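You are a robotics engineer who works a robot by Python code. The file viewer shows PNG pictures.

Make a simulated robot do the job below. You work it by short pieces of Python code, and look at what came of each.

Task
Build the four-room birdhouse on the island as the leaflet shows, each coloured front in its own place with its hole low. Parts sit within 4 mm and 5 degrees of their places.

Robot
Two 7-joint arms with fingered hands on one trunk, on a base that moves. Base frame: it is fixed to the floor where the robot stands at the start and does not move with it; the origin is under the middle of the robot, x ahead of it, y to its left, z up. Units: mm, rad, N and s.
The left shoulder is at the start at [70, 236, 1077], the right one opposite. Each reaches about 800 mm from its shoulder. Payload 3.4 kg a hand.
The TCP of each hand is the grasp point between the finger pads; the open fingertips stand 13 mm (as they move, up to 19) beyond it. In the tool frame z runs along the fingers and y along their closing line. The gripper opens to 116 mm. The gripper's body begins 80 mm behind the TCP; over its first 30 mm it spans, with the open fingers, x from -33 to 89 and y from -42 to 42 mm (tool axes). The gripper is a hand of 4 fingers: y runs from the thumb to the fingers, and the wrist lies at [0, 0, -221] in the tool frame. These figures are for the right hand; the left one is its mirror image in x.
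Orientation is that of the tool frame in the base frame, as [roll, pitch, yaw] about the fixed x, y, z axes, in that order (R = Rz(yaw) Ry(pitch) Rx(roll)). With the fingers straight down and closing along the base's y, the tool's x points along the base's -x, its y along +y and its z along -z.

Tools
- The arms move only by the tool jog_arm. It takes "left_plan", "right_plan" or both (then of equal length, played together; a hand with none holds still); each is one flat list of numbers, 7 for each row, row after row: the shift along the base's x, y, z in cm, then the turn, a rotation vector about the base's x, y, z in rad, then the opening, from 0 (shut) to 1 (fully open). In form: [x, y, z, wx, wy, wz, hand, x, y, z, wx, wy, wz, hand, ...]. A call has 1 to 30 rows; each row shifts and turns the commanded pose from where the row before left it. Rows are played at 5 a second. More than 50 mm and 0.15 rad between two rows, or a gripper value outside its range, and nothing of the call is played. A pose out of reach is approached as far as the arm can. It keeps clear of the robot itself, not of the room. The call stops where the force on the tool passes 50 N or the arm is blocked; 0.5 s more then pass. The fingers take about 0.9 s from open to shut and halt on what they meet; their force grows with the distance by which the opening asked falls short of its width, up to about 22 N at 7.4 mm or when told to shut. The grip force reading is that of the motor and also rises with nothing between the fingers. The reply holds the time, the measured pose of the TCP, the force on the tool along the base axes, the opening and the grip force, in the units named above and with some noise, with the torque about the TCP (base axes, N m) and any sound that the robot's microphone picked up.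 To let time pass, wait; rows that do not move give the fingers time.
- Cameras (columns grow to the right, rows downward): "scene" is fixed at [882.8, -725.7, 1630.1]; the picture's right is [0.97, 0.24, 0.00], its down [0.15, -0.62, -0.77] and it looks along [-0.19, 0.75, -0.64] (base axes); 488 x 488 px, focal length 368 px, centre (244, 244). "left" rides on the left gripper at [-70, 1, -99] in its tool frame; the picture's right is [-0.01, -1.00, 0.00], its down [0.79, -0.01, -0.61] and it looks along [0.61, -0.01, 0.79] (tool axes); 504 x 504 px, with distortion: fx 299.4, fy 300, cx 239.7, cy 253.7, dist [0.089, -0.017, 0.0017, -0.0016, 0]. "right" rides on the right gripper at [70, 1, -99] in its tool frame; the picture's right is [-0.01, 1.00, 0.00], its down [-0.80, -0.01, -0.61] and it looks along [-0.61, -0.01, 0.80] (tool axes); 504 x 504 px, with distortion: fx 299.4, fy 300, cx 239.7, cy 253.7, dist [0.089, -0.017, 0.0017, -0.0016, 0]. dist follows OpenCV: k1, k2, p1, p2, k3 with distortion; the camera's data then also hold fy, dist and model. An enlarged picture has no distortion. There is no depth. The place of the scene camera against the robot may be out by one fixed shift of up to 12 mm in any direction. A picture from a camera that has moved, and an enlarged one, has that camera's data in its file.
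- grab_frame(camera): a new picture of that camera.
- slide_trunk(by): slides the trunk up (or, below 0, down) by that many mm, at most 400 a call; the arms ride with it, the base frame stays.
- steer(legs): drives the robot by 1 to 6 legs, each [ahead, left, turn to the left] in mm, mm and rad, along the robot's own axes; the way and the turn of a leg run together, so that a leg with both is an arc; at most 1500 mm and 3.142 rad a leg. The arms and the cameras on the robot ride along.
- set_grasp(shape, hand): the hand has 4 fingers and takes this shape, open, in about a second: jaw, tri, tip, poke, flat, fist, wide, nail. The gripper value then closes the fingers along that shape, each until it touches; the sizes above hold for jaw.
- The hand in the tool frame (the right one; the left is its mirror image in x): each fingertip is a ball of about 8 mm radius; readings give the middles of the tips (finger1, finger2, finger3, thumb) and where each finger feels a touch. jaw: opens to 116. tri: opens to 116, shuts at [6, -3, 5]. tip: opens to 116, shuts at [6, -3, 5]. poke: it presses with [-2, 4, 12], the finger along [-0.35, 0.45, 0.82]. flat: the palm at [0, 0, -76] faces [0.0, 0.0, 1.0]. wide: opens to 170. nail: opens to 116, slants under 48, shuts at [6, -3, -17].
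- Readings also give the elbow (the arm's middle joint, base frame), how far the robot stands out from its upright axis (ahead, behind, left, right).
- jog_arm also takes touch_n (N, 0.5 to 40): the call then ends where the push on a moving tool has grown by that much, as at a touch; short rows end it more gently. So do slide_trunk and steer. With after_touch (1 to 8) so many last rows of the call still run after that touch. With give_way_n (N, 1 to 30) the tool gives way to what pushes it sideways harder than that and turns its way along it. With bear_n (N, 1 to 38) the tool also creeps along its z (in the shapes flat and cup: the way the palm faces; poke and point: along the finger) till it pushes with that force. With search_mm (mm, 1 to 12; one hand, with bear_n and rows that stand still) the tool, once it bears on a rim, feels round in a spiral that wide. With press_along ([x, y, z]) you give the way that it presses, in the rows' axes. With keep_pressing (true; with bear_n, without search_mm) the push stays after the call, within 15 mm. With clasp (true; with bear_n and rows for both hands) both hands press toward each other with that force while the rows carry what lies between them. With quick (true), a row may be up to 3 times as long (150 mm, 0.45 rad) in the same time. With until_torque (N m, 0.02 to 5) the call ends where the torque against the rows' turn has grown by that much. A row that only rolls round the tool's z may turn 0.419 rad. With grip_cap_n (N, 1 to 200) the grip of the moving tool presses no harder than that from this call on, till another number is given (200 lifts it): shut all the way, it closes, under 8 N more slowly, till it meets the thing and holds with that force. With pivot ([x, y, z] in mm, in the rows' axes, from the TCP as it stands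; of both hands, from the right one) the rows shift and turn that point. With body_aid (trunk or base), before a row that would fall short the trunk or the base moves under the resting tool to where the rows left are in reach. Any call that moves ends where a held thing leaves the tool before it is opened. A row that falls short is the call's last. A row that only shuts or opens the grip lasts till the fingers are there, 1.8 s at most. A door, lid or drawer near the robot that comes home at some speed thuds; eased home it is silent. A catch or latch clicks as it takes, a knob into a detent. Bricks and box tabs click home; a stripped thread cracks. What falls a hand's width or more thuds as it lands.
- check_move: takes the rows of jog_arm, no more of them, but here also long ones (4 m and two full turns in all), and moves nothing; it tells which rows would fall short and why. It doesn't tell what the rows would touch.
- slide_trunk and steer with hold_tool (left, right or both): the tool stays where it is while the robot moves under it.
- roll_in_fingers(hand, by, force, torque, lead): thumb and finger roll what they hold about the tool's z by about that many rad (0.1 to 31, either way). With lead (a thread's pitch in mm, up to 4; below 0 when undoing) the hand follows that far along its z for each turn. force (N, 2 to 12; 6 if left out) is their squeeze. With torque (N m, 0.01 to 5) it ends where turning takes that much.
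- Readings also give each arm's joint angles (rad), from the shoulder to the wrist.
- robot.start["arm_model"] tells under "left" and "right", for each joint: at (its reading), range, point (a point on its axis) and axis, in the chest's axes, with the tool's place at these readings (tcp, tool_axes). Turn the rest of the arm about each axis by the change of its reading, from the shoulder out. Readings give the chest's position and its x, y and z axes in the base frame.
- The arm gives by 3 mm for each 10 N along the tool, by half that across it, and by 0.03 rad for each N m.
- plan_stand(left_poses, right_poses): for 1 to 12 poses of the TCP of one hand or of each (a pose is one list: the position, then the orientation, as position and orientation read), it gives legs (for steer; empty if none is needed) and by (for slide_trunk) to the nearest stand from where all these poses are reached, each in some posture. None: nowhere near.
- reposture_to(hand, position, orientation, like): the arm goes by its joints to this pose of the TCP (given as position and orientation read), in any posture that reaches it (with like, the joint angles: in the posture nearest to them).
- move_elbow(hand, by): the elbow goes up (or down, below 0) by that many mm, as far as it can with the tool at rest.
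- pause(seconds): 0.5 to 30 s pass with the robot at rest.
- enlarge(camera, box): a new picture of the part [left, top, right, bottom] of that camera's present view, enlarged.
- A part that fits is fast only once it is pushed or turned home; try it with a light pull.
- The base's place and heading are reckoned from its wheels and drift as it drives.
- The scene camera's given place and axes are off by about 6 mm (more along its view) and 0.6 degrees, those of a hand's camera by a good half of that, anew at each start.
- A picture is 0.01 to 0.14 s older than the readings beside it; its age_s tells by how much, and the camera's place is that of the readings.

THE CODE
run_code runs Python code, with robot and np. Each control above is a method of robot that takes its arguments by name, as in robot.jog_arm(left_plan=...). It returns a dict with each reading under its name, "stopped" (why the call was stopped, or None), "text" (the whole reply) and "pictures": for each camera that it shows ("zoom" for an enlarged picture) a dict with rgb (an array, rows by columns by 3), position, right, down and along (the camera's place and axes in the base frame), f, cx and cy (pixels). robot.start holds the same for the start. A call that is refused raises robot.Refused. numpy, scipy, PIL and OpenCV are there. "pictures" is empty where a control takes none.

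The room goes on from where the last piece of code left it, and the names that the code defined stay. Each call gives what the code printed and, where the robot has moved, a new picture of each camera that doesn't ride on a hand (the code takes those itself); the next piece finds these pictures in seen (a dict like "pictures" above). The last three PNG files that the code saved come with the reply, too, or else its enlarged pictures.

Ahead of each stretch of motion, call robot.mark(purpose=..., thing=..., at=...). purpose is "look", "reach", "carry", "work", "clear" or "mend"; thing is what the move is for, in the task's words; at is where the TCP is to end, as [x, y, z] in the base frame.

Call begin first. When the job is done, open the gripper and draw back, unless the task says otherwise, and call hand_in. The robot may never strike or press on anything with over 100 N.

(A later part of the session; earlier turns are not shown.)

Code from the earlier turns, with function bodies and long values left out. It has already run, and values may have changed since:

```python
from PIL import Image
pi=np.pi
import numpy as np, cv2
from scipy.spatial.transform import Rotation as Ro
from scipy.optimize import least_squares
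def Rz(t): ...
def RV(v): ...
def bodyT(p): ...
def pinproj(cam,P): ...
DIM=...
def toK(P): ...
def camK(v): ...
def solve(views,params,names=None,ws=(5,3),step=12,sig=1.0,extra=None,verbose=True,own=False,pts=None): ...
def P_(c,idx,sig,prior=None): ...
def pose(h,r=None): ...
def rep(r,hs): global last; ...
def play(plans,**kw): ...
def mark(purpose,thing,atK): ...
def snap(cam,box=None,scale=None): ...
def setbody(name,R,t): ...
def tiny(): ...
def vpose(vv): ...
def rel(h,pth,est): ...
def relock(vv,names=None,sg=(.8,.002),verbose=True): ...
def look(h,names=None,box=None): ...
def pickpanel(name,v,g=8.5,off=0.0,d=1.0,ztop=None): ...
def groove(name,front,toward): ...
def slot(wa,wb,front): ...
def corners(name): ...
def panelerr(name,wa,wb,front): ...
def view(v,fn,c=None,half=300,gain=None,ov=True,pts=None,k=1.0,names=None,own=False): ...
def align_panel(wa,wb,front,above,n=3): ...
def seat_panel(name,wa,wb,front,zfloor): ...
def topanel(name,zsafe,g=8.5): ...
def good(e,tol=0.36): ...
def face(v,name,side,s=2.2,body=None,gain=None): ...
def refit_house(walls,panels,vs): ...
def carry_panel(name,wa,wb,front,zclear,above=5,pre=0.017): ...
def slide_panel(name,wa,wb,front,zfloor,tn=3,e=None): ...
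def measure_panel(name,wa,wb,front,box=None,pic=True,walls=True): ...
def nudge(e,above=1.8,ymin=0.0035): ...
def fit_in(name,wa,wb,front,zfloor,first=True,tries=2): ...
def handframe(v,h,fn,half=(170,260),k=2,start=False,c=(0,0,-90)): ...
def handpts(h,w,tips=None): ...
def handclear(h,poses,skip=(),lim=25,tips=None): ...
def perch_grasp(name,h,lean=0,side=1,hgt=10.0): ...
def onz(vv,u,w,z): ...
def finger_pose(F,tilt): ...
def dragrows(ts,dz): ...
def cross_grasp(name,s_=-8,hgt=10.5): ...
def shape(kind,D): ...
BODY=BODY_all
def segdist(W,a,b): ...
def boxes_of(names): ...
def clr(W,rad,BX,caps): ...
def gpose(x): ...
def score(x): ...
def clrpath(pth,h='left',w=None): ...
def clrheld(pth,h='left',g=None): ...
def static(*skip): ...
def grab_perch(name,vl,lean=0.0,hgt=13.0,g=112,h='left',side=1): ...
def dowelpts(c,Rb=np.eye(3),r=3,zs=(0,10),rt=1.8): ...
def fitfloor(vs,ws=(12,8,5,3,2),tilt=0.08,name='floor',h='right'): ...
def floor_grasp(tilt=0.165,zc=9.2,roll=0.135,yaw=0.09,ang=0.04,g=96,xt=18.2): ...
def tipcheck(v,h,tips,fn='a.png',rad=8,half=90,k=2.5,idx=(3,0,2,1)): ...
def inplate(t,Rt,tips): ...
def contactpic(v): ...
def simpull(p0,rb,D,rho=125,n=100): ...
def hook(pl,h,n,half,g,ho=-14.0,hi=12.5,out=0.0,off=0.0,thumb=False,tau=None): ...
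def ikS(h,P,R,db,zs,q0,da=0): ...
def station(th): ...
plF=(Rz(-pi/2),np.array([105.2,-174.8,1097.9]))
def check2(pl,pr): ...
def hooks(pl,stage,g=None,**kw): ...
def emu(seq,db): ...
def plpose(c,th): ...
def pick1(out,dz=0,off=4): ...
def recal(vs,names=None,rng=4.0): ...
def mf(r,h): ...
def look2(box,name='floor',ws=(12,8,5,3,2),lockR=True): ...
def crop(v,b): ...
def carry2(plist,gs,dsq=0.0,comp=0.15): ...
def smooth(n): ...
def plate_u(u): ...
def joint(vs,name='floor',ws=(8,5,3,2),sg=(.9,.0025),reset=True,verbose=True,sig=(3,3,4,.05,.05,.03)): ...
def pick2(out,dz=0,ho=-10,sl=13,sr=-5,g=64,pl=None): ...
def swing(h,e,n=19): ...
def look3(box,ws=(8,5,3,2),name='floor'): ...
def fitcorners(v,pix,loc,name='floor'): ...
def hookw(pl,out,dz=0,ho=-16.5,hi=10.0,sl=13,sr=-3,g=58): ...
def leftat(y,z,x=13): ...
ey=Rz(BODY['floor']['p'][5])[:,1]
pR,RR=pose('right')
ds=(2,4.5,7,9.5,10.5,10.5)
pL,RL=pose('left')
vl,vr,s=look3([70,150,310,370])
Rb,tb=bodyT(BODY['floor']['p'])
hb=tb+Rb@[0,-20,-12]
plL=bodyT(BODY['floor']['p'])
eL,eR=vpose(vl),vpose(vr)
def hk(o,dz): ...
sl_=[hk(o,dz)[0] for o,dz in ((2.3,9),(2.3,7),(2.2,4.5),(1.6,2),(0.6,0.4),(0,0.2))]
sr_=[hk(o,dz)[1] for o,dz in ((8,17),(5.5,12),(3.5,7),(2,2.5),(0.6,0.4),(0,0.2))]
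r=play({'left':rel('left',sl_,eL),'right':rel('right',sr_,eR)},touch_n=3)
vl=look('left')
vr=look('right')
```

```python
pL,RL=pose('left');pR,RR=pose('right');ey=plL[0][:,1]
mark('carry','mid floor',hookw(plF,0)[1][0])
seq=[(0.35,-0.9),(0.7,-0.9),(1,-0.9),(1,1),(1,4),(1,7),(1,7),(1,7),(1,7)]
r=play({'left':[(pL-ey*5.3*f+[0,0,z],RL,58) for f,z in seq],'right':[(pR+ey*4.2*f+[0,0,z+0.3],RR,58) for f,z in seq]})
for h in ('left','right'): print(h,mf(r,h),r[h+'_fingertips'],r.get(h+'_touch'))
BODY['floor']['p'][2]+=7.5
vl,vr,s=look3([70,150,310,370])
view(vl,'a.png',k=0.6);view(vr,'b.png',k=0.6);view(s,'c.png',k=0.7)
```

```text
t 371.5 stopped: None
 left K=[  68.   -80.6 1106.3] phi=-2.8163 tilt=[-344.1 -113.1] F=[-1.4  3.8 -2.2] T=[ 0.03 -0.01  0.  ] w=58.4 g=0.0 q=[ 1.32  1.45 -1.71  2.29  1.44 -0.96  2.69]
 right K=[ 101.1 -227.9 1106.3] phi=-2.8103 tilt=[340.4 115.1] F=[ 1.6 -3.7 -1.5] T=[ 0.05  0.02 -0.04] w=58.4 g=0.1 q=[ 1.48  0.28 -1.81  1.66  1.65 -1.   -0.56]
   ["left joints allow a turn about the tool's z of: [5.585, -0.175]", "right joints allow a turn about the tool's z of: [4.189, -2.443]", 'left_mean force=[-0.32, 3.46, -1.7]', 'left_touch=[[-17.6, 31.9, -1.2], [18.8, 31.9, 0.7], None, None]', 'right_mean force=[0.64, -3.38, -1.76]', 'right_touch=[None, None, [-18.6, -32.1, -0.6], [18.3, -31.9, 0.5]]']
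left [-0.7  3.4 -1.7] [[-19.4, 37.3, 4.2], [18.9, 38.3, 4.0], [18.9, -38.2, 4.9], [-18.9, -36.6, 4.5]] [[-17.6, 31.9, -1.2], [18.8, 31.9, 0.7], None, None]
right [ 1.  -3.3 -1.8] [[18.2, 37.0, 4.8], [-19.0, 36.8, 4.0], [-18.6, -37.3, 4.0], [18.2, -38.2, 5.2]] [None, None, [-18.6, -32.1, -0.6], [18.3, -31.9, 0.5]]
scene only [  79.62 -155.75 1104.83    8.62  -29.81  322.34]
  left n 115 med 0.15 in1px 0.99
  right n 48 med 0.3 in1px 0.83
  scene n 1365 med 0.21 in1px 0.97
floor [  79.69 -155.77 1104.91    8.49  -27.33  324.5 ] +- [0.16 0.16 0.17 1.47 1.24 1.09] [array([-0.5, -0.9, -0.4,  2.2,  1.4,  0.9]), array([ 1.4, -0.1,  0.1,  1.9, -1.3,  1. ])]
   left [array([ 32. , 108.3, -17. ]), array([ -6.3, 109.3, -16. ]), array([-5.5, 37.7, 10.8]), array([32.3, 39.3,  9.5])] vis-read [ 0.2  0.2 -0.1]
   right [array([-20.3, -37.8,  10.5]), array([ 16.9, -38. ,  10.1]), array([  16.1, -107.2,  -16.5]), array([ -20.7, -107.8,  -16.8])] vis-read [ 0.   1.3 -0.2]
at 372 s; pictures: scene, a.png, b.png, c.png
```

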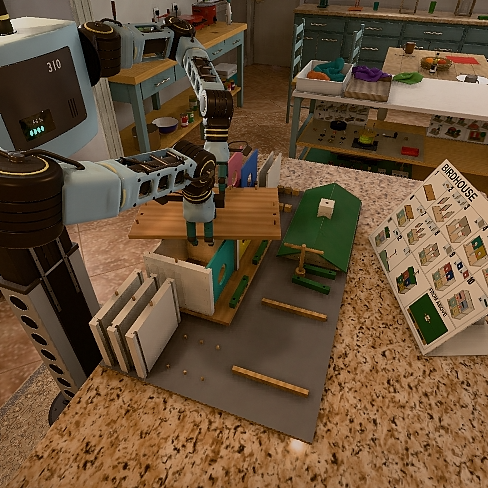

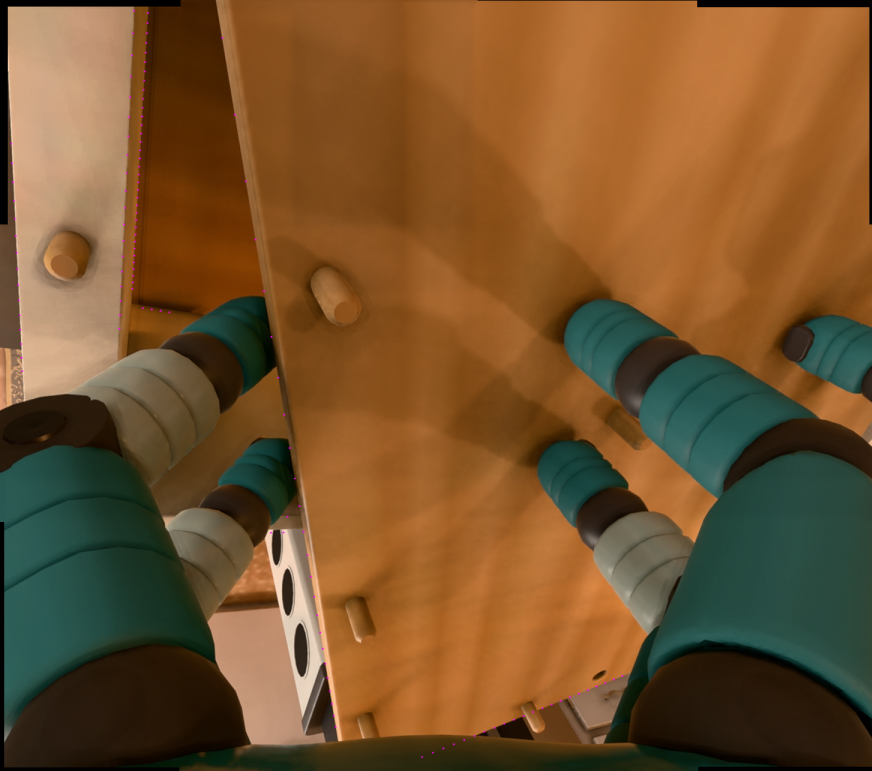

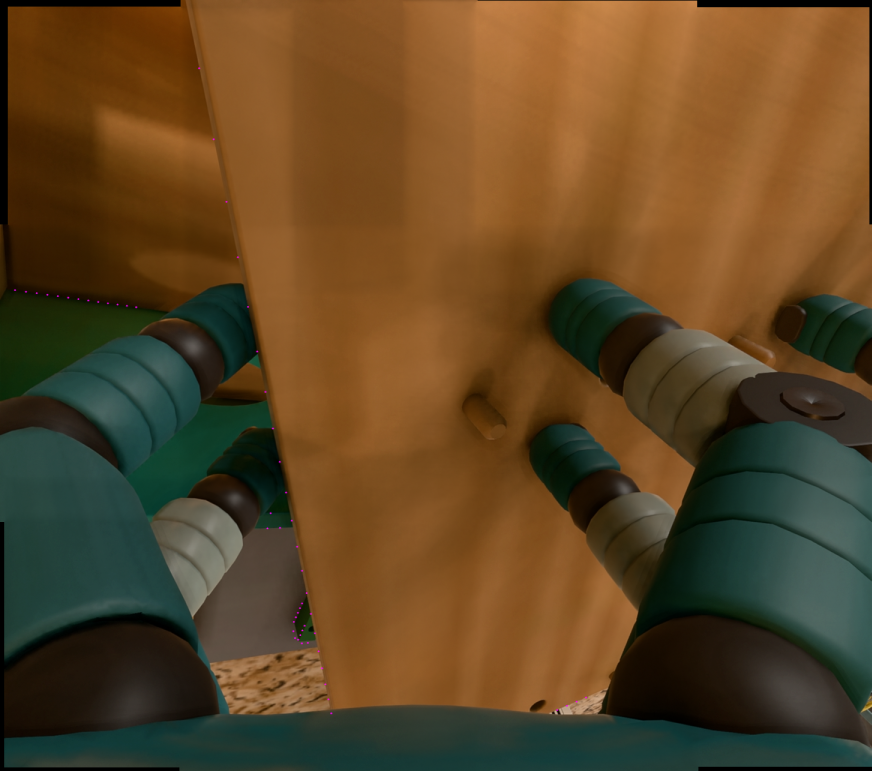

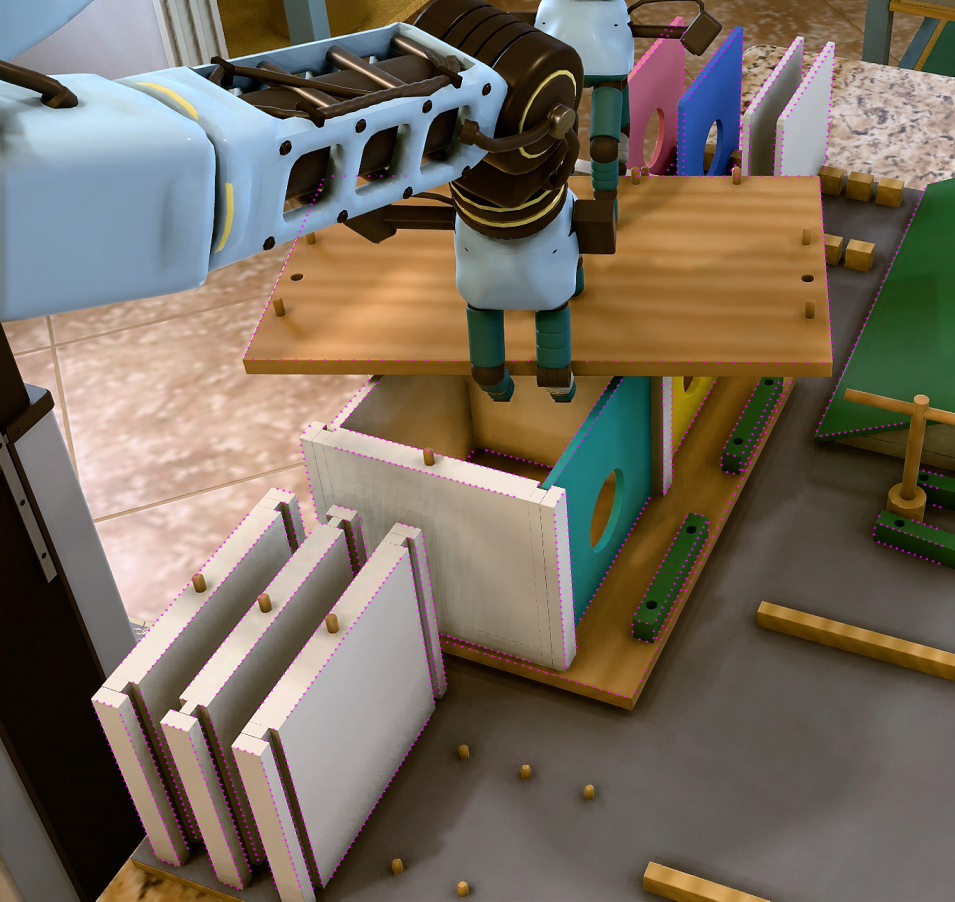

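```python
Rb,tb=bodyT(BODY['floor']['p']);Rl=Rz(BODY['floor']['p'][5]);rv=Ro.from_matrix(Rl@Rb.T).as_rotvec()
pls=[(RV(rv*f*0.6)@Rb,tb+[0,0,d]) for f,d in ((0,1.5),(0,5),(0.3,11),(0.7,19),(1,27),(1,33),(1,35),(1,35),(1,35),(1,35))]
r=play(carry2(pls,58,dsq=2.0))
for h in ('left','right'): print(h,mf(r,h),r[h+'_fingertips'],r.get(h+'_touch'))
setbody('floor',*pls[-1])
vl,vr,s=look3([70,130,310,370])
view(vl,'a.png',k=0.6);view(vr,'b.png',k=0.6);view(s,'c.png',k=0.7)
```

```text
t 374.3 stopped: None
 left K=[  68.7  -84.1 1140.9] phi=-2.8173 tilt=[-346.6 -105.7] F=[-1.   7.1 -2. ] T=[-0.01  0.02  0.01] w=58.5 g=0.1 q=[ 1.37  1.48 -1.64  2.33  1.54 -1.05  2.69]
 right K=[ 100.9 -226.6 1141.1] phi=-2.8133 tilt=[335.3 133. ] F=[ 1.1 -6.3 -1.8] T=[ 0.1  -0.01  0.02] w=59.2 g=0.0 q=[ 1.52  0.29 -1.75  1.68  1.71 -1.07 -0.55]
   ["left joints allow a turn about the tool's z of: [5.585, -0.175]", "right joints allow a turn about the tool's z of: [3.665, -2.443]", 'left_mean force=[-1.19, 6.22, -2.22]', 'left_touch=[[-19.0, 33.2, -2.0], [19.5, 32.6, -2.2], None, None]', 'right_mean force=[0.89, -6.25, -1.42]', 'right_touch=[[19.4, 34.9, 11.8], [-19.4, 36.2, 12.5], [-19.1, -33.1, -1.2], [18.9, -33.3, 0.0]]']
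left [-1.8  6.1 -2.2] [[-18.8, 37.6, 4.8], [19.7, 37.3, 4.6], [18.9, -38.2, 4.9], [-18.9, -36.6, 4.5]] [[-19.0, 33.2, -2.0], [19.5, 32.6, -2.2], None, None]
right [ 1.5 -6.1 -1.4] [[18.2, 37.0, 4.8], [-19.2, 37.9, 4.6], [-19.4, -38.3, 5.4], [18.6, -37.2, 5.2]] [[19.4, 34.9, 11.8], [-19.4, 36.2, 12.5], [-19.1, -33.1, -1.2], [18.9, -33.3, 0.0]]
scene only [  79.78 -156.   1140.89    5.74   17.63  325.13]
  left n 139 med 0.32 in1px 0.96
  right n 95 med 0.35 in1px 0.84
  scene n 1375 med 0.23 in1px 0.97
floor [  79.72 -155.73 1140.82    6.06   18.22  324.57] +- [0.17 0.16 0.17 1.51 1.3  1.03] [array([-1. , -0. , -0.7, -2.8,  2.2, -1.2]), array([ 2.1, -1.3,  0.9,  2.4, -2.8, -0.1])]
   left [array([ 31.1, 106.4, -18.6]), array([ -7.4, 106.1, -18.4]), array([-6.6, 36. ,  9.5]), array([31.2, 37.6,  9.3])] vis-read [-0.7  1.7  0.4]
   right [array([-20.7, -37.2,   9.1]), array([ 16.7, -36.3,   9.4]), array([  17.1, -107.5,  -17.7]), array([ -20.9, -106.7,  -17. ])] vis-read [ 0.   0.4 -0.4]
at 374 s; pictures: scene, a.png, b.png, c.png
```

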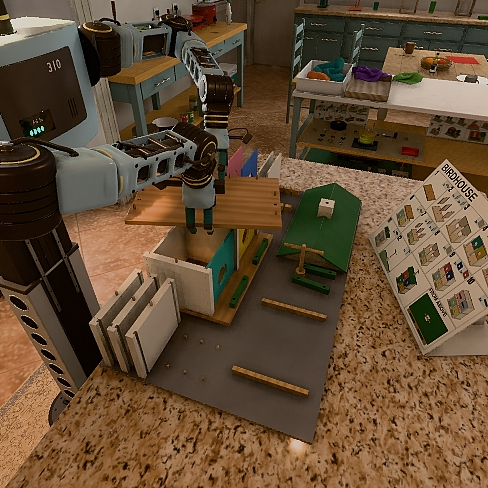

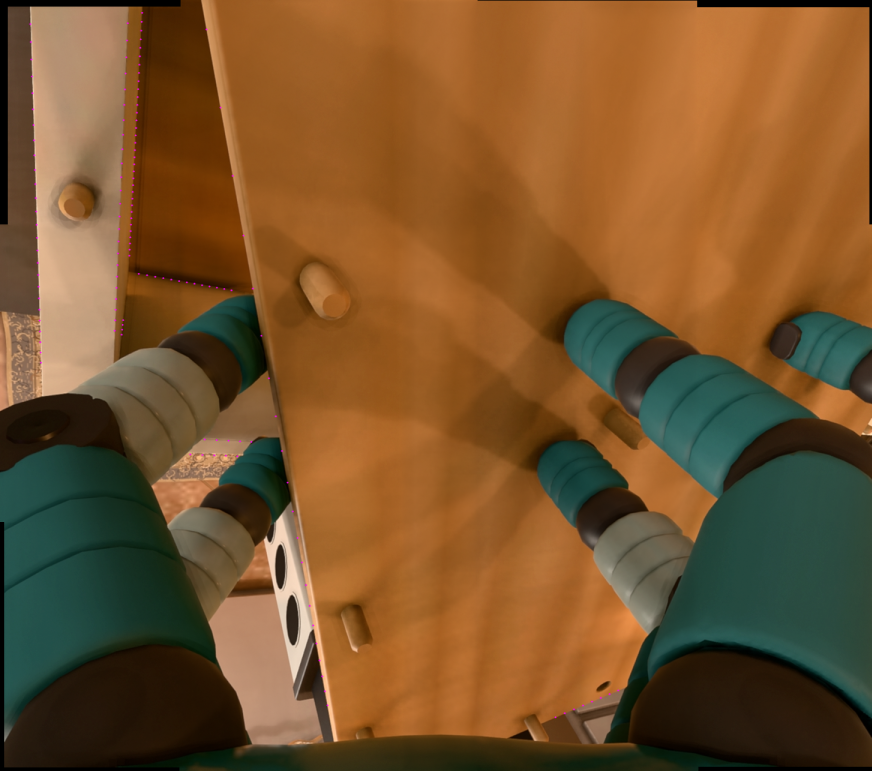

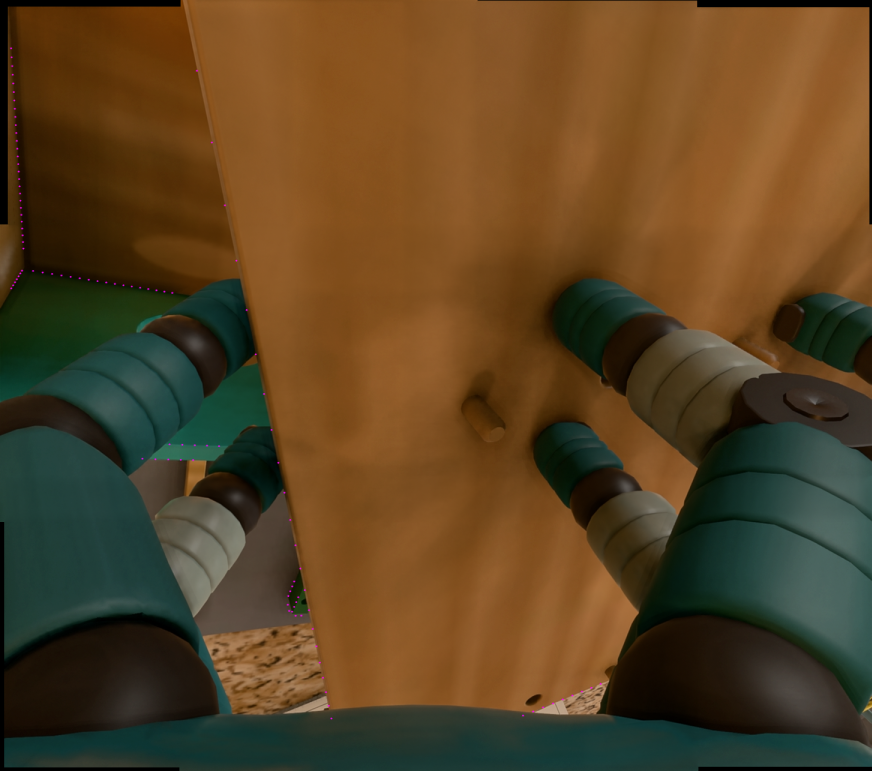

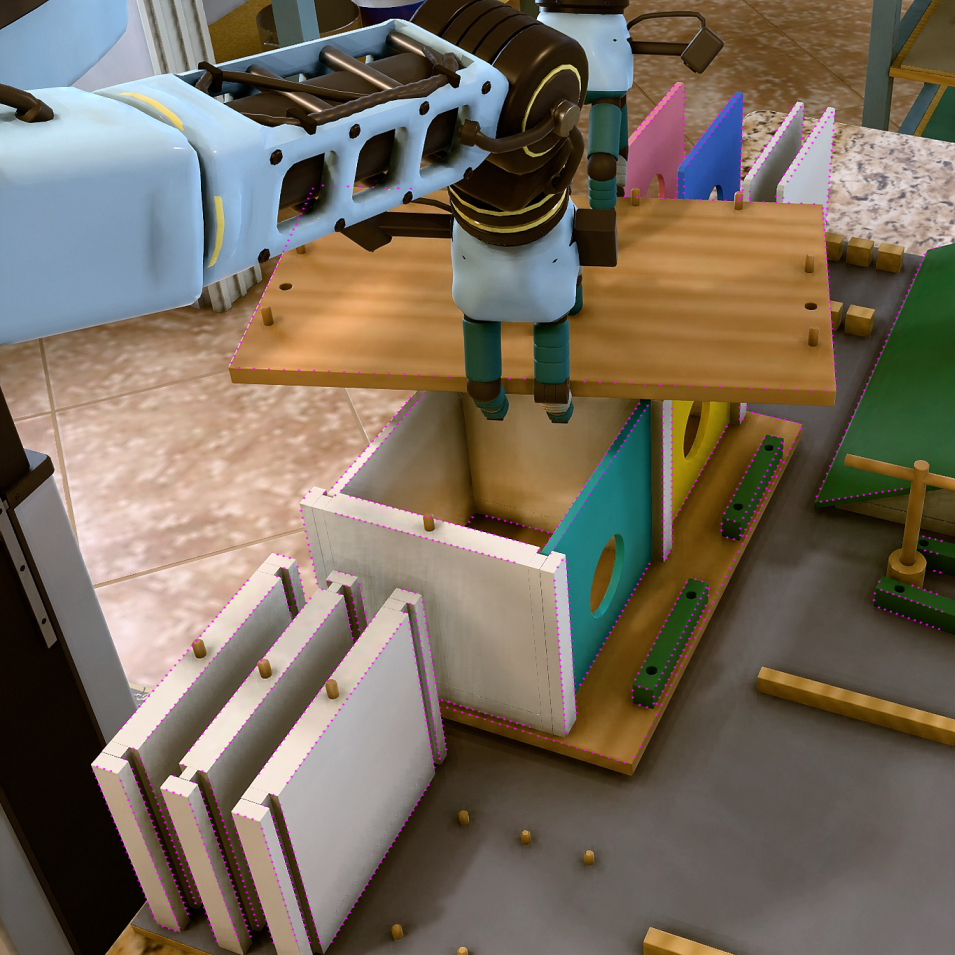

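```python
Rb,tb=bodyT(BODY['floor']['p']);y0=BODY['floor']['p'][5];tilt0=Ro.from_matrix(Rz(y0).T@Rb).as_rotvec()
tF=np.array([105.2,-174.7,1116.5])
def plate_v(u):
    w=np.interp(u,[0,0.9,1],[0,0.99,1]);t=tb+(tF-tb)*w;t[2]=np.interp(u,[0,0.8,1],[tb[2],tb[2],tF[2]])
    return Rz(y0+(-pi/2-y0)*w)@RV(tilt0*(1-w)),t
V1=smooth(13)*0.48;V2=0.48+smooth(16)*0.52
pp=carry2([plate_v(u) for u in np.r_[V1,V2]],58)
print(check2(pp['left'],pp['right'])[:120]);print(handclear('left',pp['left'],skip=['floor']),handclear('right',pp['right'],skip=['floor']))
r=play(carry2([plate_v(u) for u in np.r_[V1,V1[-1],V1[-1]]],58))
setbody('floor',*plate_v(0.48))
for h in ('left','right'): print(h,mf(r,h),r[h+'_fingertips'],r.get(h+'_touch'))
tiny()
```

```text
every row is in reach
left fingertips at the last pose, as now bent (base frame): [[733.0, -72.0, 1101.0], [737.0, -34.0
{} {'w5': 9.6, 'b3': 14.2, 'b4': 14.1}
t 378.0 stopped: None
 left K=[ 147.9 -115.4 1141.9] phi=2.4657 tilt=[-280.7  233.4] F=[ 5.6  5.4 -2. ] T=[-0.11  0.07 -0.03] w=57.8 g=0.1 q=[ 1.4   0.93 -1.59  1.69  1.83 -1.41  1.6 ]
 right K=[  44.5 -221.4 1141.2] phi=2.4727 tilt=[ 286.6 -217. ] F=[-4.7 -5.7 -1.2] T=[ 0.18 -0.15 -0.01] w=58.0 g=0.1 q=[ 1.61  0.21 -1.86  2.08  1.13 -1.11  1.1 ]
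   ["left joints allow a turn about the tool's z of: [4.538, -1.396]", "right joints allow a turn about the tool's z of: [2.793, -4.363]", 'left_mean force=[5.49, 4.95, -2.17]', 'left_touch=[[-18.2, 33.0, -3.5], [19.1, 34.0, -3.1], [18.2, -34.0, 11.4], [-18.0, -34.6, 10.3]]', 'right_mean force=[-5.37, -5.15, -1.51]', 'right_touch=[[15.8, 37.1, 12.3], [-20.7, 37.6, 12.5], [-18.8, -33.2, -2.5], [17.9, -32.7, -0.8]]']
left [ 4.9  5.5 -2.2] [[-18.8, 37.2, 5.1], [18.2, 37.4, 4.7], [18.9, -38.2, 4.9], [-18.9, -37.1, 4.3]] [[-18.2, 33.0, -3.5], [19.1, 34.0, -3.1], [18.2, -34.0, 11.4], [-18.0, -34.6, 10.3]]
right [-4.8 -5.7 -1.5] [[18.2, 37.0, 4.8], [-19.4, 36.8, 4.0], [-19.2, -37.6, 4.1], [18.1, -36.7, 5.2]] [[15.8, 37.1, 12.3], [-20.7, 37.6, 12.5], [-18.8, -33.2, -2.5], [17.9, -32.7, -0.8]]
at 378 s; pictures: scene, none.png
```

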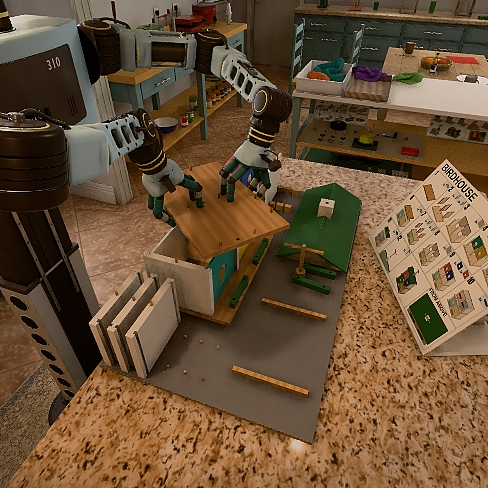

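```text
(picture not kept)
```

```python
r=play(carry2([plate_v(u) for u in np.r_[V2,1,1]],58))
setbody('floor',*plate_v(1))
for h in ('left','right'): print(h,mf(r,h),r[h+'_fingertips'],r.get(h+'_touch'),toK(r[h+'_elbow']))
vl,vr,s=look3([100,140,310,350])
def holeerr():
    Rb,tb=bodyT(BODY['floor']['p'])
    for x,n in ((163,'w4'),(0,'w5'),(-163,'w6')):
        hb=tb+Rb@[x,-20,-12];print('  ',n,'hole-dowel',(hb-np.array(BODY[n]['p'][:3])).round(1))
holeerr()
view(vl,'a.png',k=0.6);view(vr,'b.png',k=0.6);view(s,'c.png',k=0.8)
```

```text
t 382.1 stopped: None
 left K=[ 177.8 -186.7 1116.6] phi=1.5757 tilt=[ -9.3 367.7] F=[ 6.7 -1.2 -3.7] T=[ 0.    0.09 -0.01] w=57.7 g=0.1 q=[ 1.41  0.42 -1.64  1.25  1.75 -1.65  0.82]
 right K=[  31.6 -171.1 1117.3] phi=1.5807 tilt=[  -2.1 -357.5] F=[-5.8 -0.2 -0.5] T=[-0.01 -0.33 -0.03] w=57.8 g=0.1 q=[ 1.48 -0.22 -1.82  1.72  1.11 -1.52  2.02]
   ["left joints allow a turn about the tool's z of: [3.84, -2.269]", "right joints allow a turn about the tool's z of: [1.571, -5.061]", 'left_mean force=[6.01, -0.81, -2.77]', 'left_touch=[[-18.6, 33.1, -2.8], [17.9, 31.7, -3.3], [19.5, -33.9, 11.1], [-18.4, -34.4, 11.2]]', 'right_mean force=[-5.99, 1.0, -0.71]', 'right_touch=[[17.3, 36.0, 11.5], [-19.8, 38.6, 11.8], [-18.9, -32.6, -1.7], [17.6, -32.4, -0.8]]']
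left [ 6.1 -0.2 -2.8] [[-18.9, 36.6, 4.6], [18.2, 37.4, 4.7], [18.6, -36.6, 4.3], [-18.9, -37.1, 4.3]] [[-18.6, 33.1, -2.8], [17.9, 31.7, -3.3], [19.5, -33.9, 11.1], [-18.4, -34.4, 11.2]] [  35.61   12.35 1379.7 ]
right [-6.1  0.4 -0.7] [[18.2, 37.0, 4.8], [-19.1, 36.9, 5.3], [-19.0, -37.4, 5.4], [18.1, -36.7, 5.2]] [[17.3, 36.0, 11.5], [-19.8, 38.6, 11.8], [-18.9, -32.6, -1.7], [17.6, -32.4, -0.8]] [  40.2  -457.28 1391.5 ]
scene only [  107.07  -176.89  1118.79   -15.53    15.9  -1564.36]
  left n 75 med 0.45 in1px 0.85
  right n 115 med 0.26 in1px 0.79
  scene n 1015 med 0.23 in1px 0.95
floor [  106.73  -177.06  1119.06   -14.62    13.09 -1563.93] +- [0.2  0.47 0.38 1.09 2.28 1.62] [array([ 0.5, -0.5, -0.1, -0.1,  1.3,  3. ]), array([-0.9,  0.6, -0.2, -1.2, -2.9, -0.9])]
   left [array([ 29.8, 103.9, -18.9]), array([ -7.3, 104.9, -19. ]), array([-8., 36.,  8.]), array([29.5, 35.3,  7.9])] vis-read [ 0.5 -0.8  0.4]
   right [array([-22.8, -38.9,   5.8]), array([ 14.4, -38.9,   4.9]), array([  14. , -108. ,  -22.3]), array([ -23.1, -107.4,  -21.5])] vis-read [-0.1 -1.7 -0.7]
   w4 hole-dowel [ 2.4 -2.7 24.6]
   w5 hole-dowel [ 1.2 -2.5 21.6]
   w6 hole-dowel [ 0.6 -3.2 19. ]
at 382 s; pictures: scene, a.png, b.png, c.png
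```

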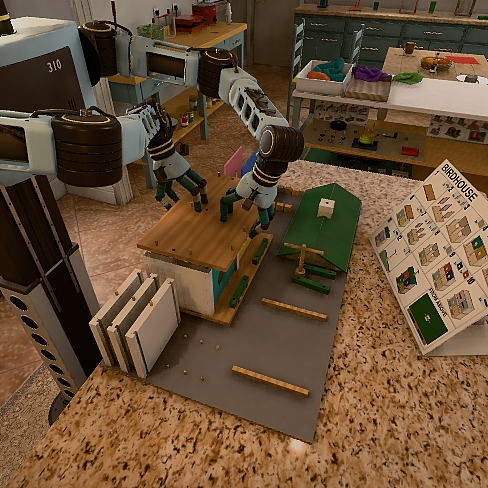

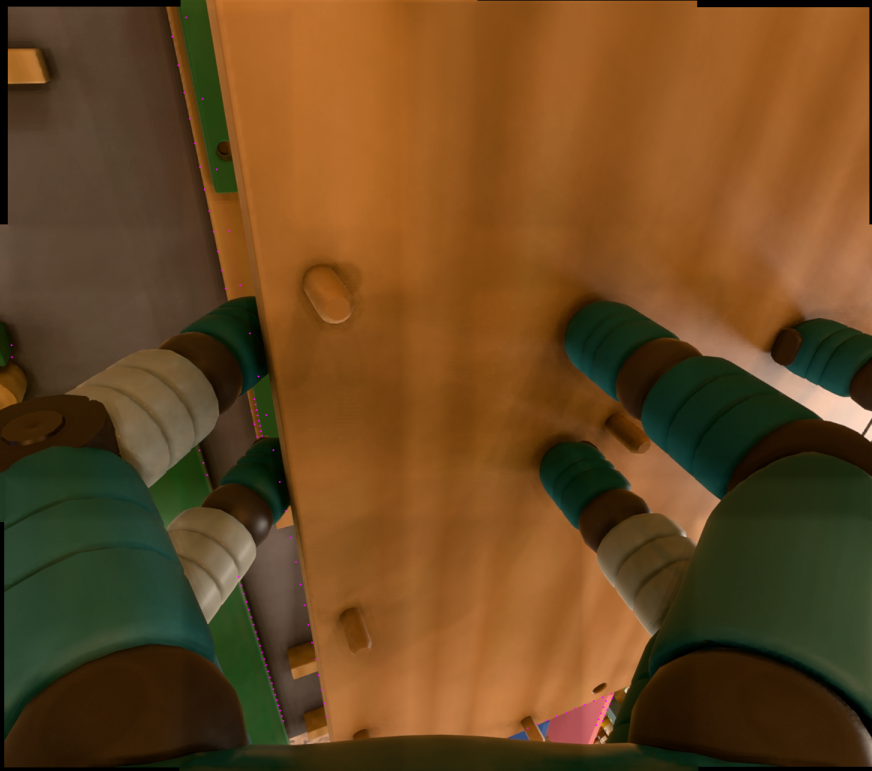

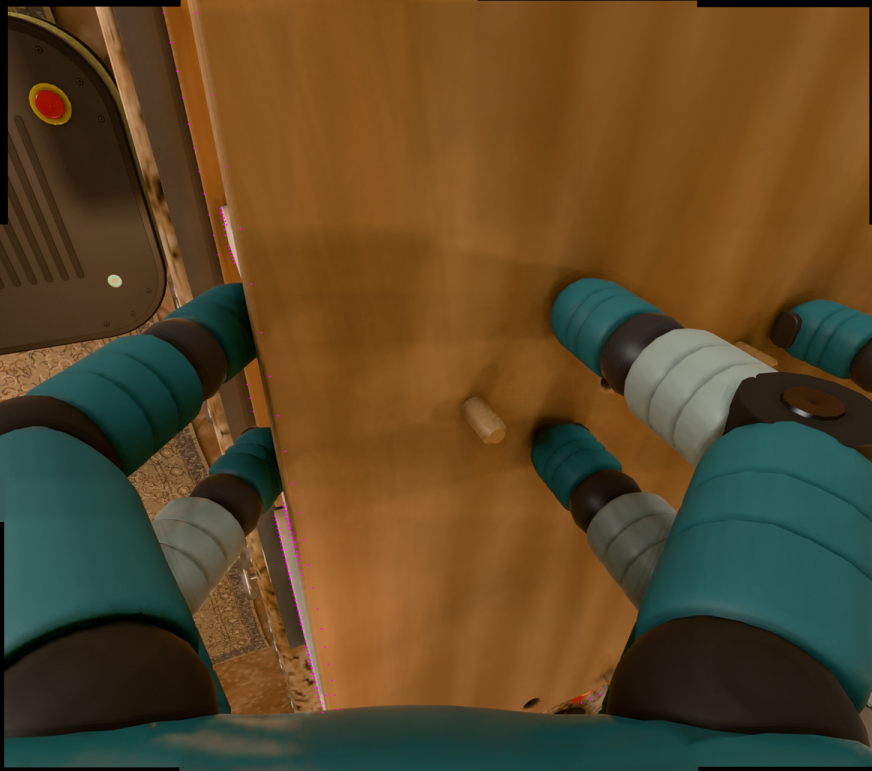

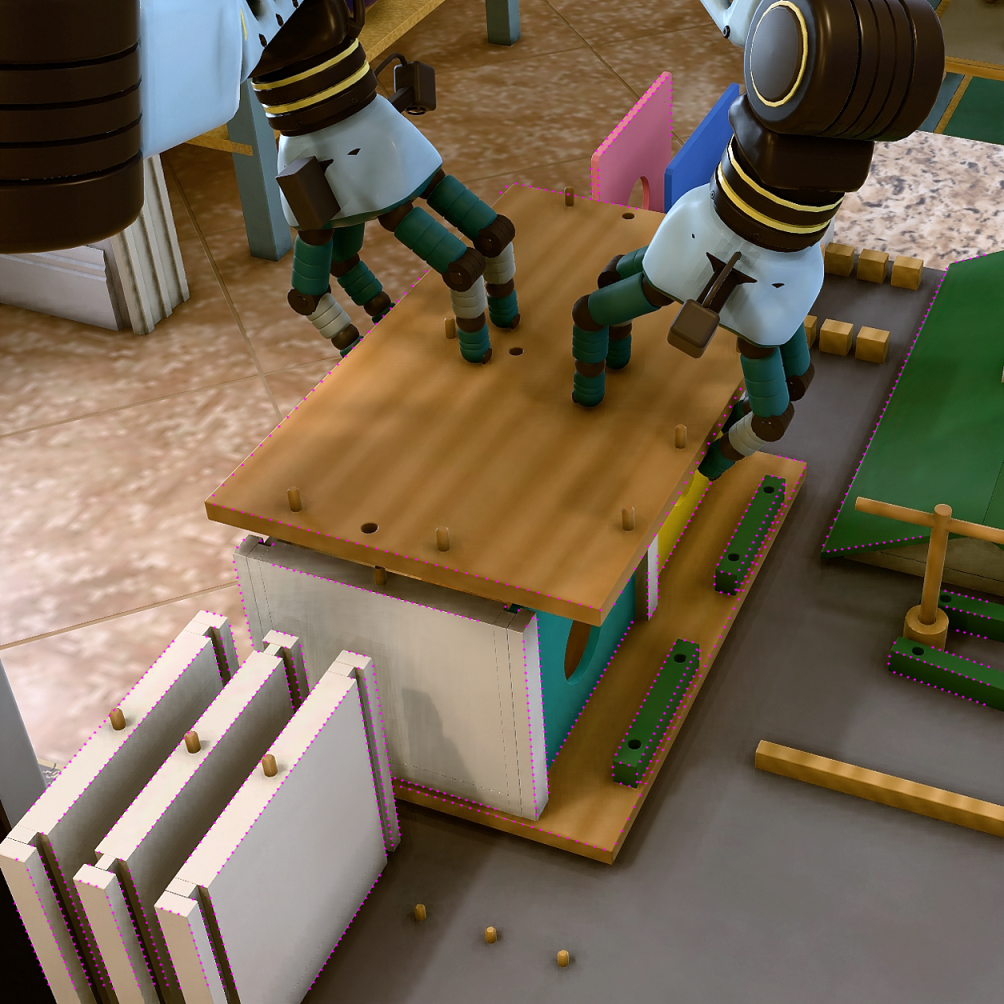

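```python
tipsP=np.array([(31.1,106.4,-18.6),(-7.4,106.1,-18.4),(-6.6,36,9.5),(31.2,37.6,9.3),(-20.7,-37.2,9.1),(16.7,-36.3,9.4),(17.1,-107.5,-17.7),(-20.9,-106.7,-17)])
def plate_from_tips():
    W=np.array([pose(h)[0]+pose(h)[1]@np.array(q) for h in ('left','right') for q in last[h+'_fingertips']])
    R=Ro.align_vectors(W-W.mean(0),tipsP-tipsP.mean(0))[0].as_matrix();t=W.mean(0)-R@tipsP.mean(0);return R,t
setbody('floor',*plate_from_tips());print(np.array(BODY['floor']['p'])*[1,1,1,1e3,1e3,1e3])
b=BODY['floor']['p'];p0=np.array(b)
solve([s],[(b,i,p0[i],sg) for i,sg in zip(range(6),[1.5,1.5,0.5,.02,.008,.02])],names=['floor'],ws=(8,5,3,2),step=7);print('scene, z held',np.array(b)*[1,1,1,1e3,1e3,1e3])
for vv in (vl,vr):
    vv['n'][:]=0;relock(vv,names=static('floor'));print(vv['n']*[1,1,1,1e3,1e3,1e3])
view(vl,'a.png',k=1.0,c=(450,550),half=(250,550));view(vr,'b.png',k=1.0,c=(450,600),half=(250,600))
s2=snap('scene',[135,235,225,285]);view(s2,'c.png',k=2)
```

```text
[  105.08  -174.13  1116.66   -13.95    -2.24 -1579.  ]
  scene n 106 med 0.23 in1px 0.92
scene, z held [  104.15  -173.93  1116.69    -9.74    -4.45 -1580.67]
  left n 105 med 0.46 in1px 0.83
[ 0.48 -0.17  0.08 -0.09  0.65  0.19]
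  right n 35 med 0.08 in1px 1.0
[-1.11  0.26 -0.33 -0.54 -2.47 -0.19]
a.png offset 200 0 k 1.0
b.png offset 200 0 k 1.0
at 382 s; pictures: a.png, b.png, c.png
```

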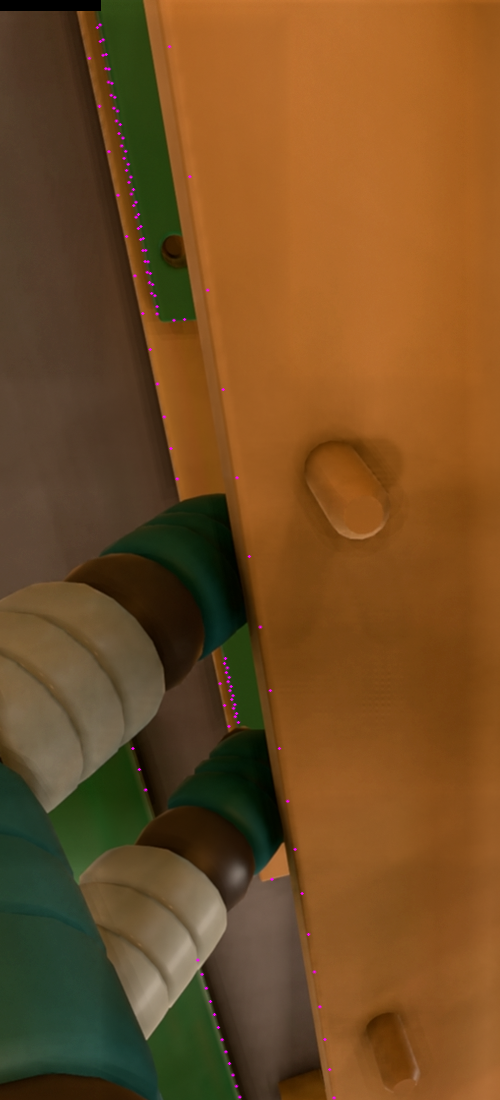

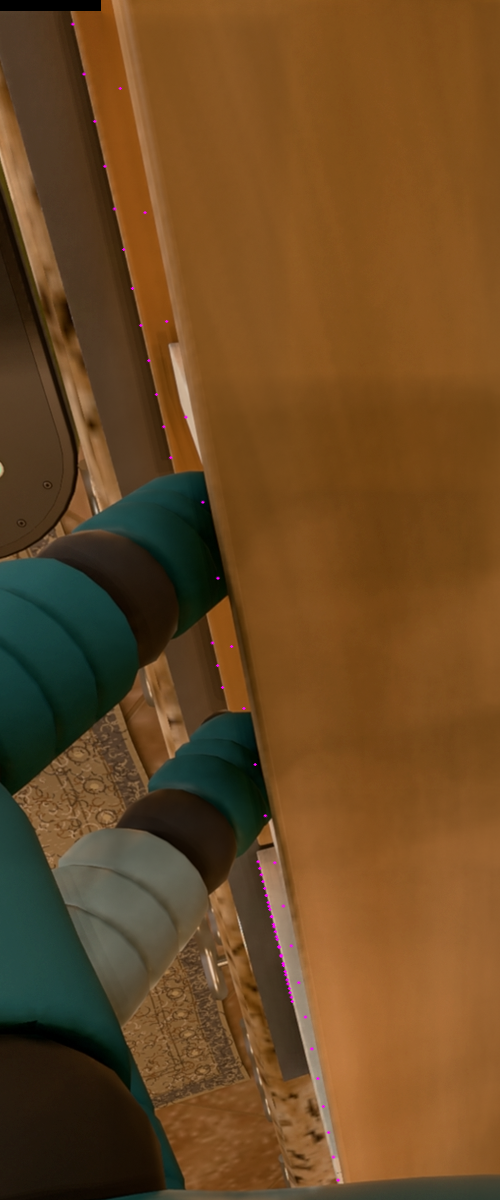

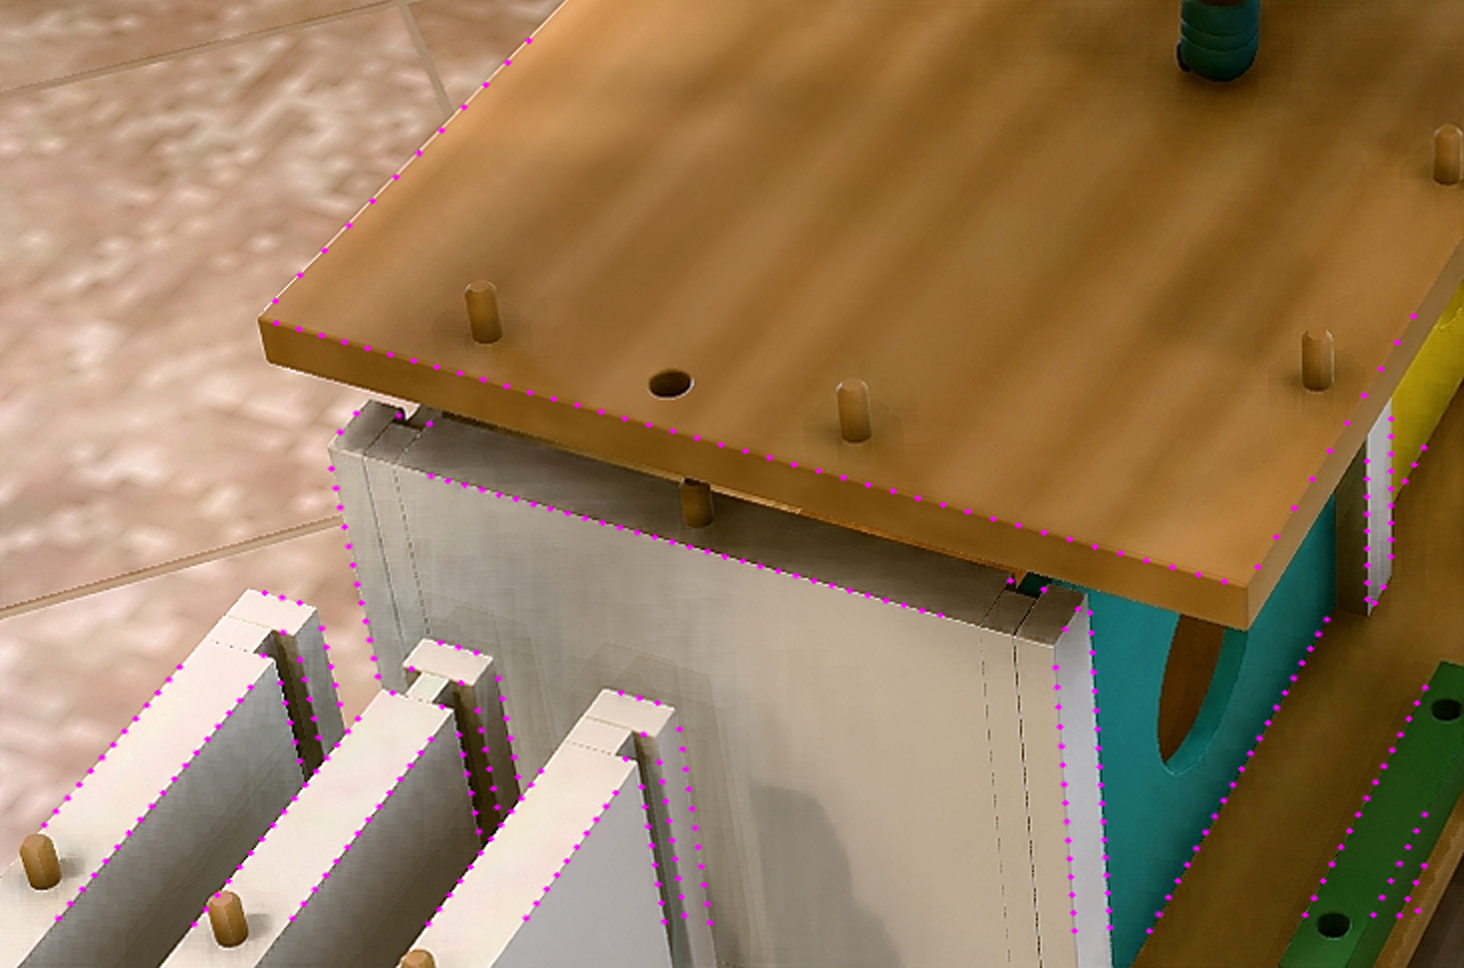

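```python
_shape3=shape
print(_shape3('floor',DIM)[0])
def shape(kind,D):
    E,B=_shape3(kind,D)
    if kind=='floor':
        x,y=D['pL']/2,D['pW']/2;c=[(-x,-y,-12),(x,-y,-12),(x,y,-12),(-x,y,-12)]
        E=list(E)+[(c[i],c[(i+1)%4]) for i in range(4)]
    return E,B
def holecentre(v,P,r=4.0,half=None):
    """centroid of the dark blob of a hole near the projection of P"""
    cam=camK(v);u=pinproj(cam,np.array([P]))[0][0];sc=cam['f']/np.linalg.norm(P-cam['t']);h=int(half or sc*r*2.3)
    x0,y0=int(u[0])-h,int(u[1])-h;g=np.array(v['rgb'])[y0:y0+2*h,x0:x0+2*h].astype(float).sum(2)
    bg=np.median(g);m=(g<(bg+g.min())/2+0.25*(bg-g.min())).astype(np.uint8);n,lab,st,ce=cv2.connectedComponentsWithStats(m)
    i=1+np.argmax(st[1:,4]);cnt=cv2.convexHull(np.argwhere(lab==i)[:,::-1].astype(np.int32));M=cv2.moments(cnt)
    return np.array([x0+M['m10']/M['m00']+0.5,y0+M['m01']/M['m00']+0.5]),u
Rb,tb=bodyT(BODY['floor']['p'])
feats=[(vl,(-163,-20,0)),(vr,(163,-20,0)),(s2,(163,-20,0)),(s,(0,-20,0)),(s,(-163,-20,0))]
ims=[]
for v,q in feats:
    P=tb+Rb@q;c,u=holecentre(v,P);print(v['cam'],q,c.round(1),u.round(1))
    im=view(v,None,c=P,half=30,k=5,ov=False).copy();o=u.astype(int)-30
    for pt,col in ((c,(0,255,255)),(u,(255,0,255))): cv2.drawMarker(im,tuple(((pt-o)*5).astype(int).tolist()),col,cv2.MARKER_CROSS,14,1)
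    ims.append(im)
ims2=[view(v,None,c=tb+Rb@q+[0,0,6],half=60,k=2.5,ov=False,pts=dowelpts(tb+Rb@q,Rb)[::3]) for v,q in ((vl,(47,95,0)),(vl,(-47,95,0)),(vl,(0,20,0)),(vr,(0,-60,0)),(s2,(163,20,0)))]
Image.fromarray(np.vstack([np.hstack(ims),np.hstack(ims2)])).save('a.png')
```

```text
[((-173.5, np.float64(-104.93642732937107), 0), (173.5, np.float64(-104.93642732937107), 0)), ((-173.5, np.float64(104.93642732937107), 0), (173.5, np.float64(104.93642732937107), 0)), ((-175.0, np.float64(-103.43642732937107), 0), (-175.0, np.float64(103.43642732937107), 0)), ((175.0, np.float64(-103.43642732937107), 0), (175.0, np.float64(103.43642732937107), 0))]
left (-163, -20, 0) [1000.2 1147. ] [ 996.4 1145.5]
right (163, -20, 0) [ 879.  1193.6] [ 881.7 1170.6]
scene (163, -20, 0) [335.  191.9] [335.8 192.3]
scene (0, -20, 0) [645.4 439.1] [645.5 439.9]
scene (-163, -20, 0) [785.4 270. ] [786.  270.8]
at 382 s; pictures: a.png
```

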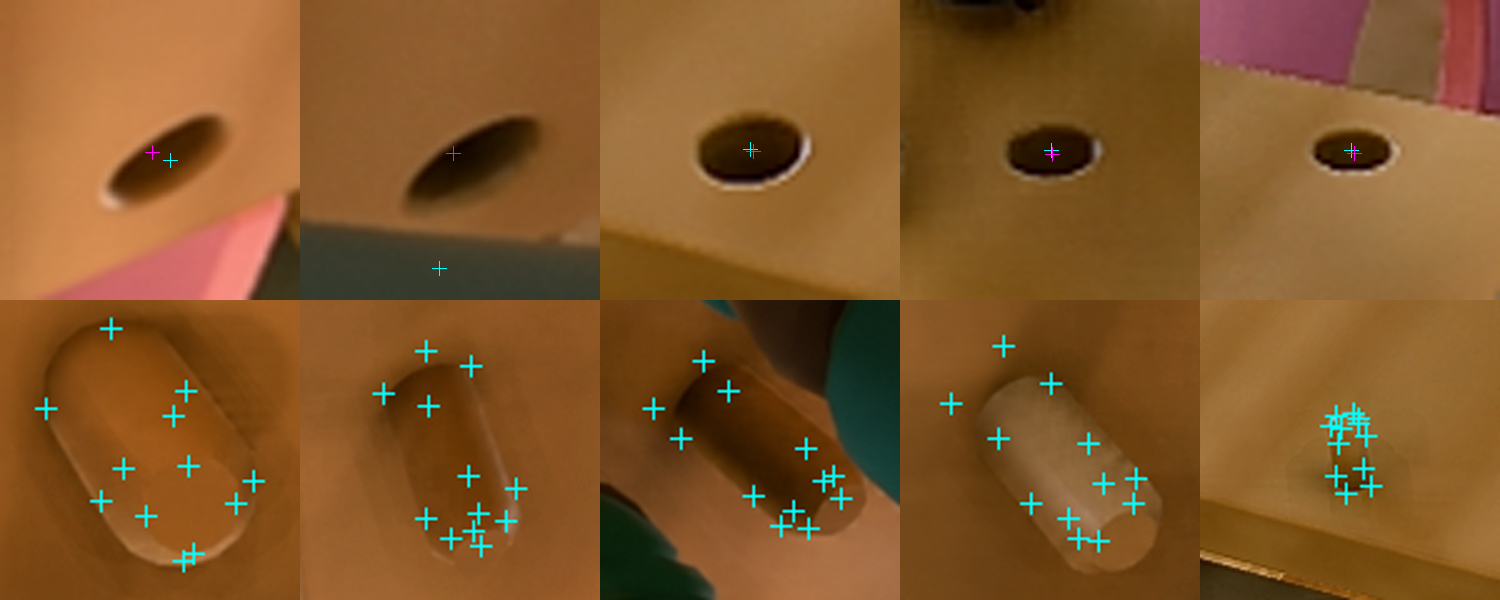

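```python
obs=[(vl,(-163,-20,0),(2.4,2.0)),(vr,(163,-20,0),(4,2.6)),(s2,(163,-20,0),(0,0.2)),(s,(0,-20,0),(0.2,-0.2)),(s,(-163,-20,0),(0,-0.2)),(vl,(47,95,4),(2.2,-0.6)),(vl,(-47,95,0),(3,4.5)),(vl,(0,20,0),(7.5,1.5)),(vr,(0,-60,0),(10.5,10.5))]
OBS=[(v,np.array(q,float),pinproj(camK(v),np.array([tb+Rb@q]))[0][0]+d) for v,q,d in obs]
def ptres():
    R,t=bodyT(BODY['floor']['p']);return np.concatenate([(pinproj(camK(v),np.array([t+R@q]))[0][0]-u)*(3 if v['cam']=='scene' else 1.0) for v,q,u in OBS])
b=BODY['floor']['p'];n0=[vl['n'].copy(),vr['n'].copy()];p0=np.array(b)
def f(x):
    b[:]=list(x[:6]);vl['n'][:]=x[6:12];vr['n'][:]=x[12:]
    return np.r_[ptres(),(x[:6]-p0)/[3,3,3,.03,.03,.03],(x[6:12]-n0[0])/[.4,.8,.6,.0015,.001,.0015],(x[12:]-n0[1])/[.4,.8,.6,.0015,.001,.0015]]
x=least_squares(f,np.r_[p0,n0[0],n0[1]],x_scale=[1,1,1,.003,.003,.003]*3).x;print(f(x)[:18].round(1));print(np.array(b)*[1,1,1,1e3,1e3,1e3],vl['n']*[1,1,1,1e3,1e3,1e3],vr['n']*[1,1,1,1e3,1e3,1e3]);holeerr()
p0=np.array(b);prm=[(b,i,p0[i],sg) for i,sg in zip(range(6),[2,2,2,.02,.02,.02])]
for vv in (vl,vr): prm+=P_(vv['n'],range(6),[.9,.9,.9,.0025,.0025,.0025],0)
try:
    cov=solve([vl,vr,s,s2],prm,names=['floor']+static('floor'),ws=(4,3,2),step=10,extra=lambda *a: ptres())
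    print(np.array(b)*[1,1,1,1e3,1e3,1e3],cov[:6]*[1,1,1,1e3,1e3,1e3],ptres().round(1));holeerr()
except Exception as e: print('err',e)
for h,v in (('left',vl),('right',vr)): print('  ',h,inplate(*vpose(v),last[h+'_fingertips']),'vis-read',(vpose(v)[0]-pose(h)[0]).round(1))
view(vl,'a.png',k=1.0,c=(450,550),half=(250,550));view(vr,'b.png',k=1.0,c=(450,600),half=(250,600))
```

```text
[ 1.1  0.3  1.   0.7 -0.1 -0.  -0.3  0.1  0.3 -0.3  0.3 -0.1 -0.8  0.2 -0.9 -0.4 -0.9 -0.4]
[  104.84  -175.15  1117.77   -10.35    -6.32 -1579.9 ] [-0.2  -0.67 -0.14 -0.78  0.32 -0.3 ] [-1.55  0.18 -0.91 -1.74 -2.31 -1.02]
   w4 hole-dowel [-1.9 -0.4 22.3]
   w5 hole-dowel [-0.5 -0.2 19.9]
   w6 hole-dowel [ 1.6 -0.9 18. ]
  left n 132 med 0.31 in1px 0.86
  right n 111 med 0.3 in1px 0.9
  scene n 1084 med 0.27 in1px 0.94
  scene n 389 med 0.25 in1px 0.92
[  105.05  -175.97  1118.4    -10.99    -9.11 -1579.95] [0.17 0.36 0.3  0.94 1.37 0.68] [  0.1  -0.8   0.3  -0.4  -2.4   0.2  -1.6   0.1  -0.3  -0.3  -3.3 -11.1  -3.5  -2.2  -1.2  -5.6  -2.2  -1.7]
   w4 hole-dowel [-1.7 -1.2 22.9]
   w5 hole-dowel [-0.2 -1.1 20.5]
   w6 hole-dowel [ 1.9 -1.8 18.4]
   left [array([ 29. , 106.3, -20. ]), array([ -8.2, 106.6, -20.2]), array([-7.6, 38.2,  8.1]), array([29.9, 38.2,  8.1])] vis-read [ 1.1 -0.5  0.7]
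   right [array([-21. , -37.8,   8.1]), array([ 16.3, -37.2,   7.5]), array([  17.1, -106.9,  -18.4]), array([ -20. , -106.8,  -17.7])] vis-read [-0.5 -1.9  0.1]
a.png offset 200 0 k 1.0
b.png offset 200 0 k 1.0
at 382 s; pictures: a.png, b.png
```

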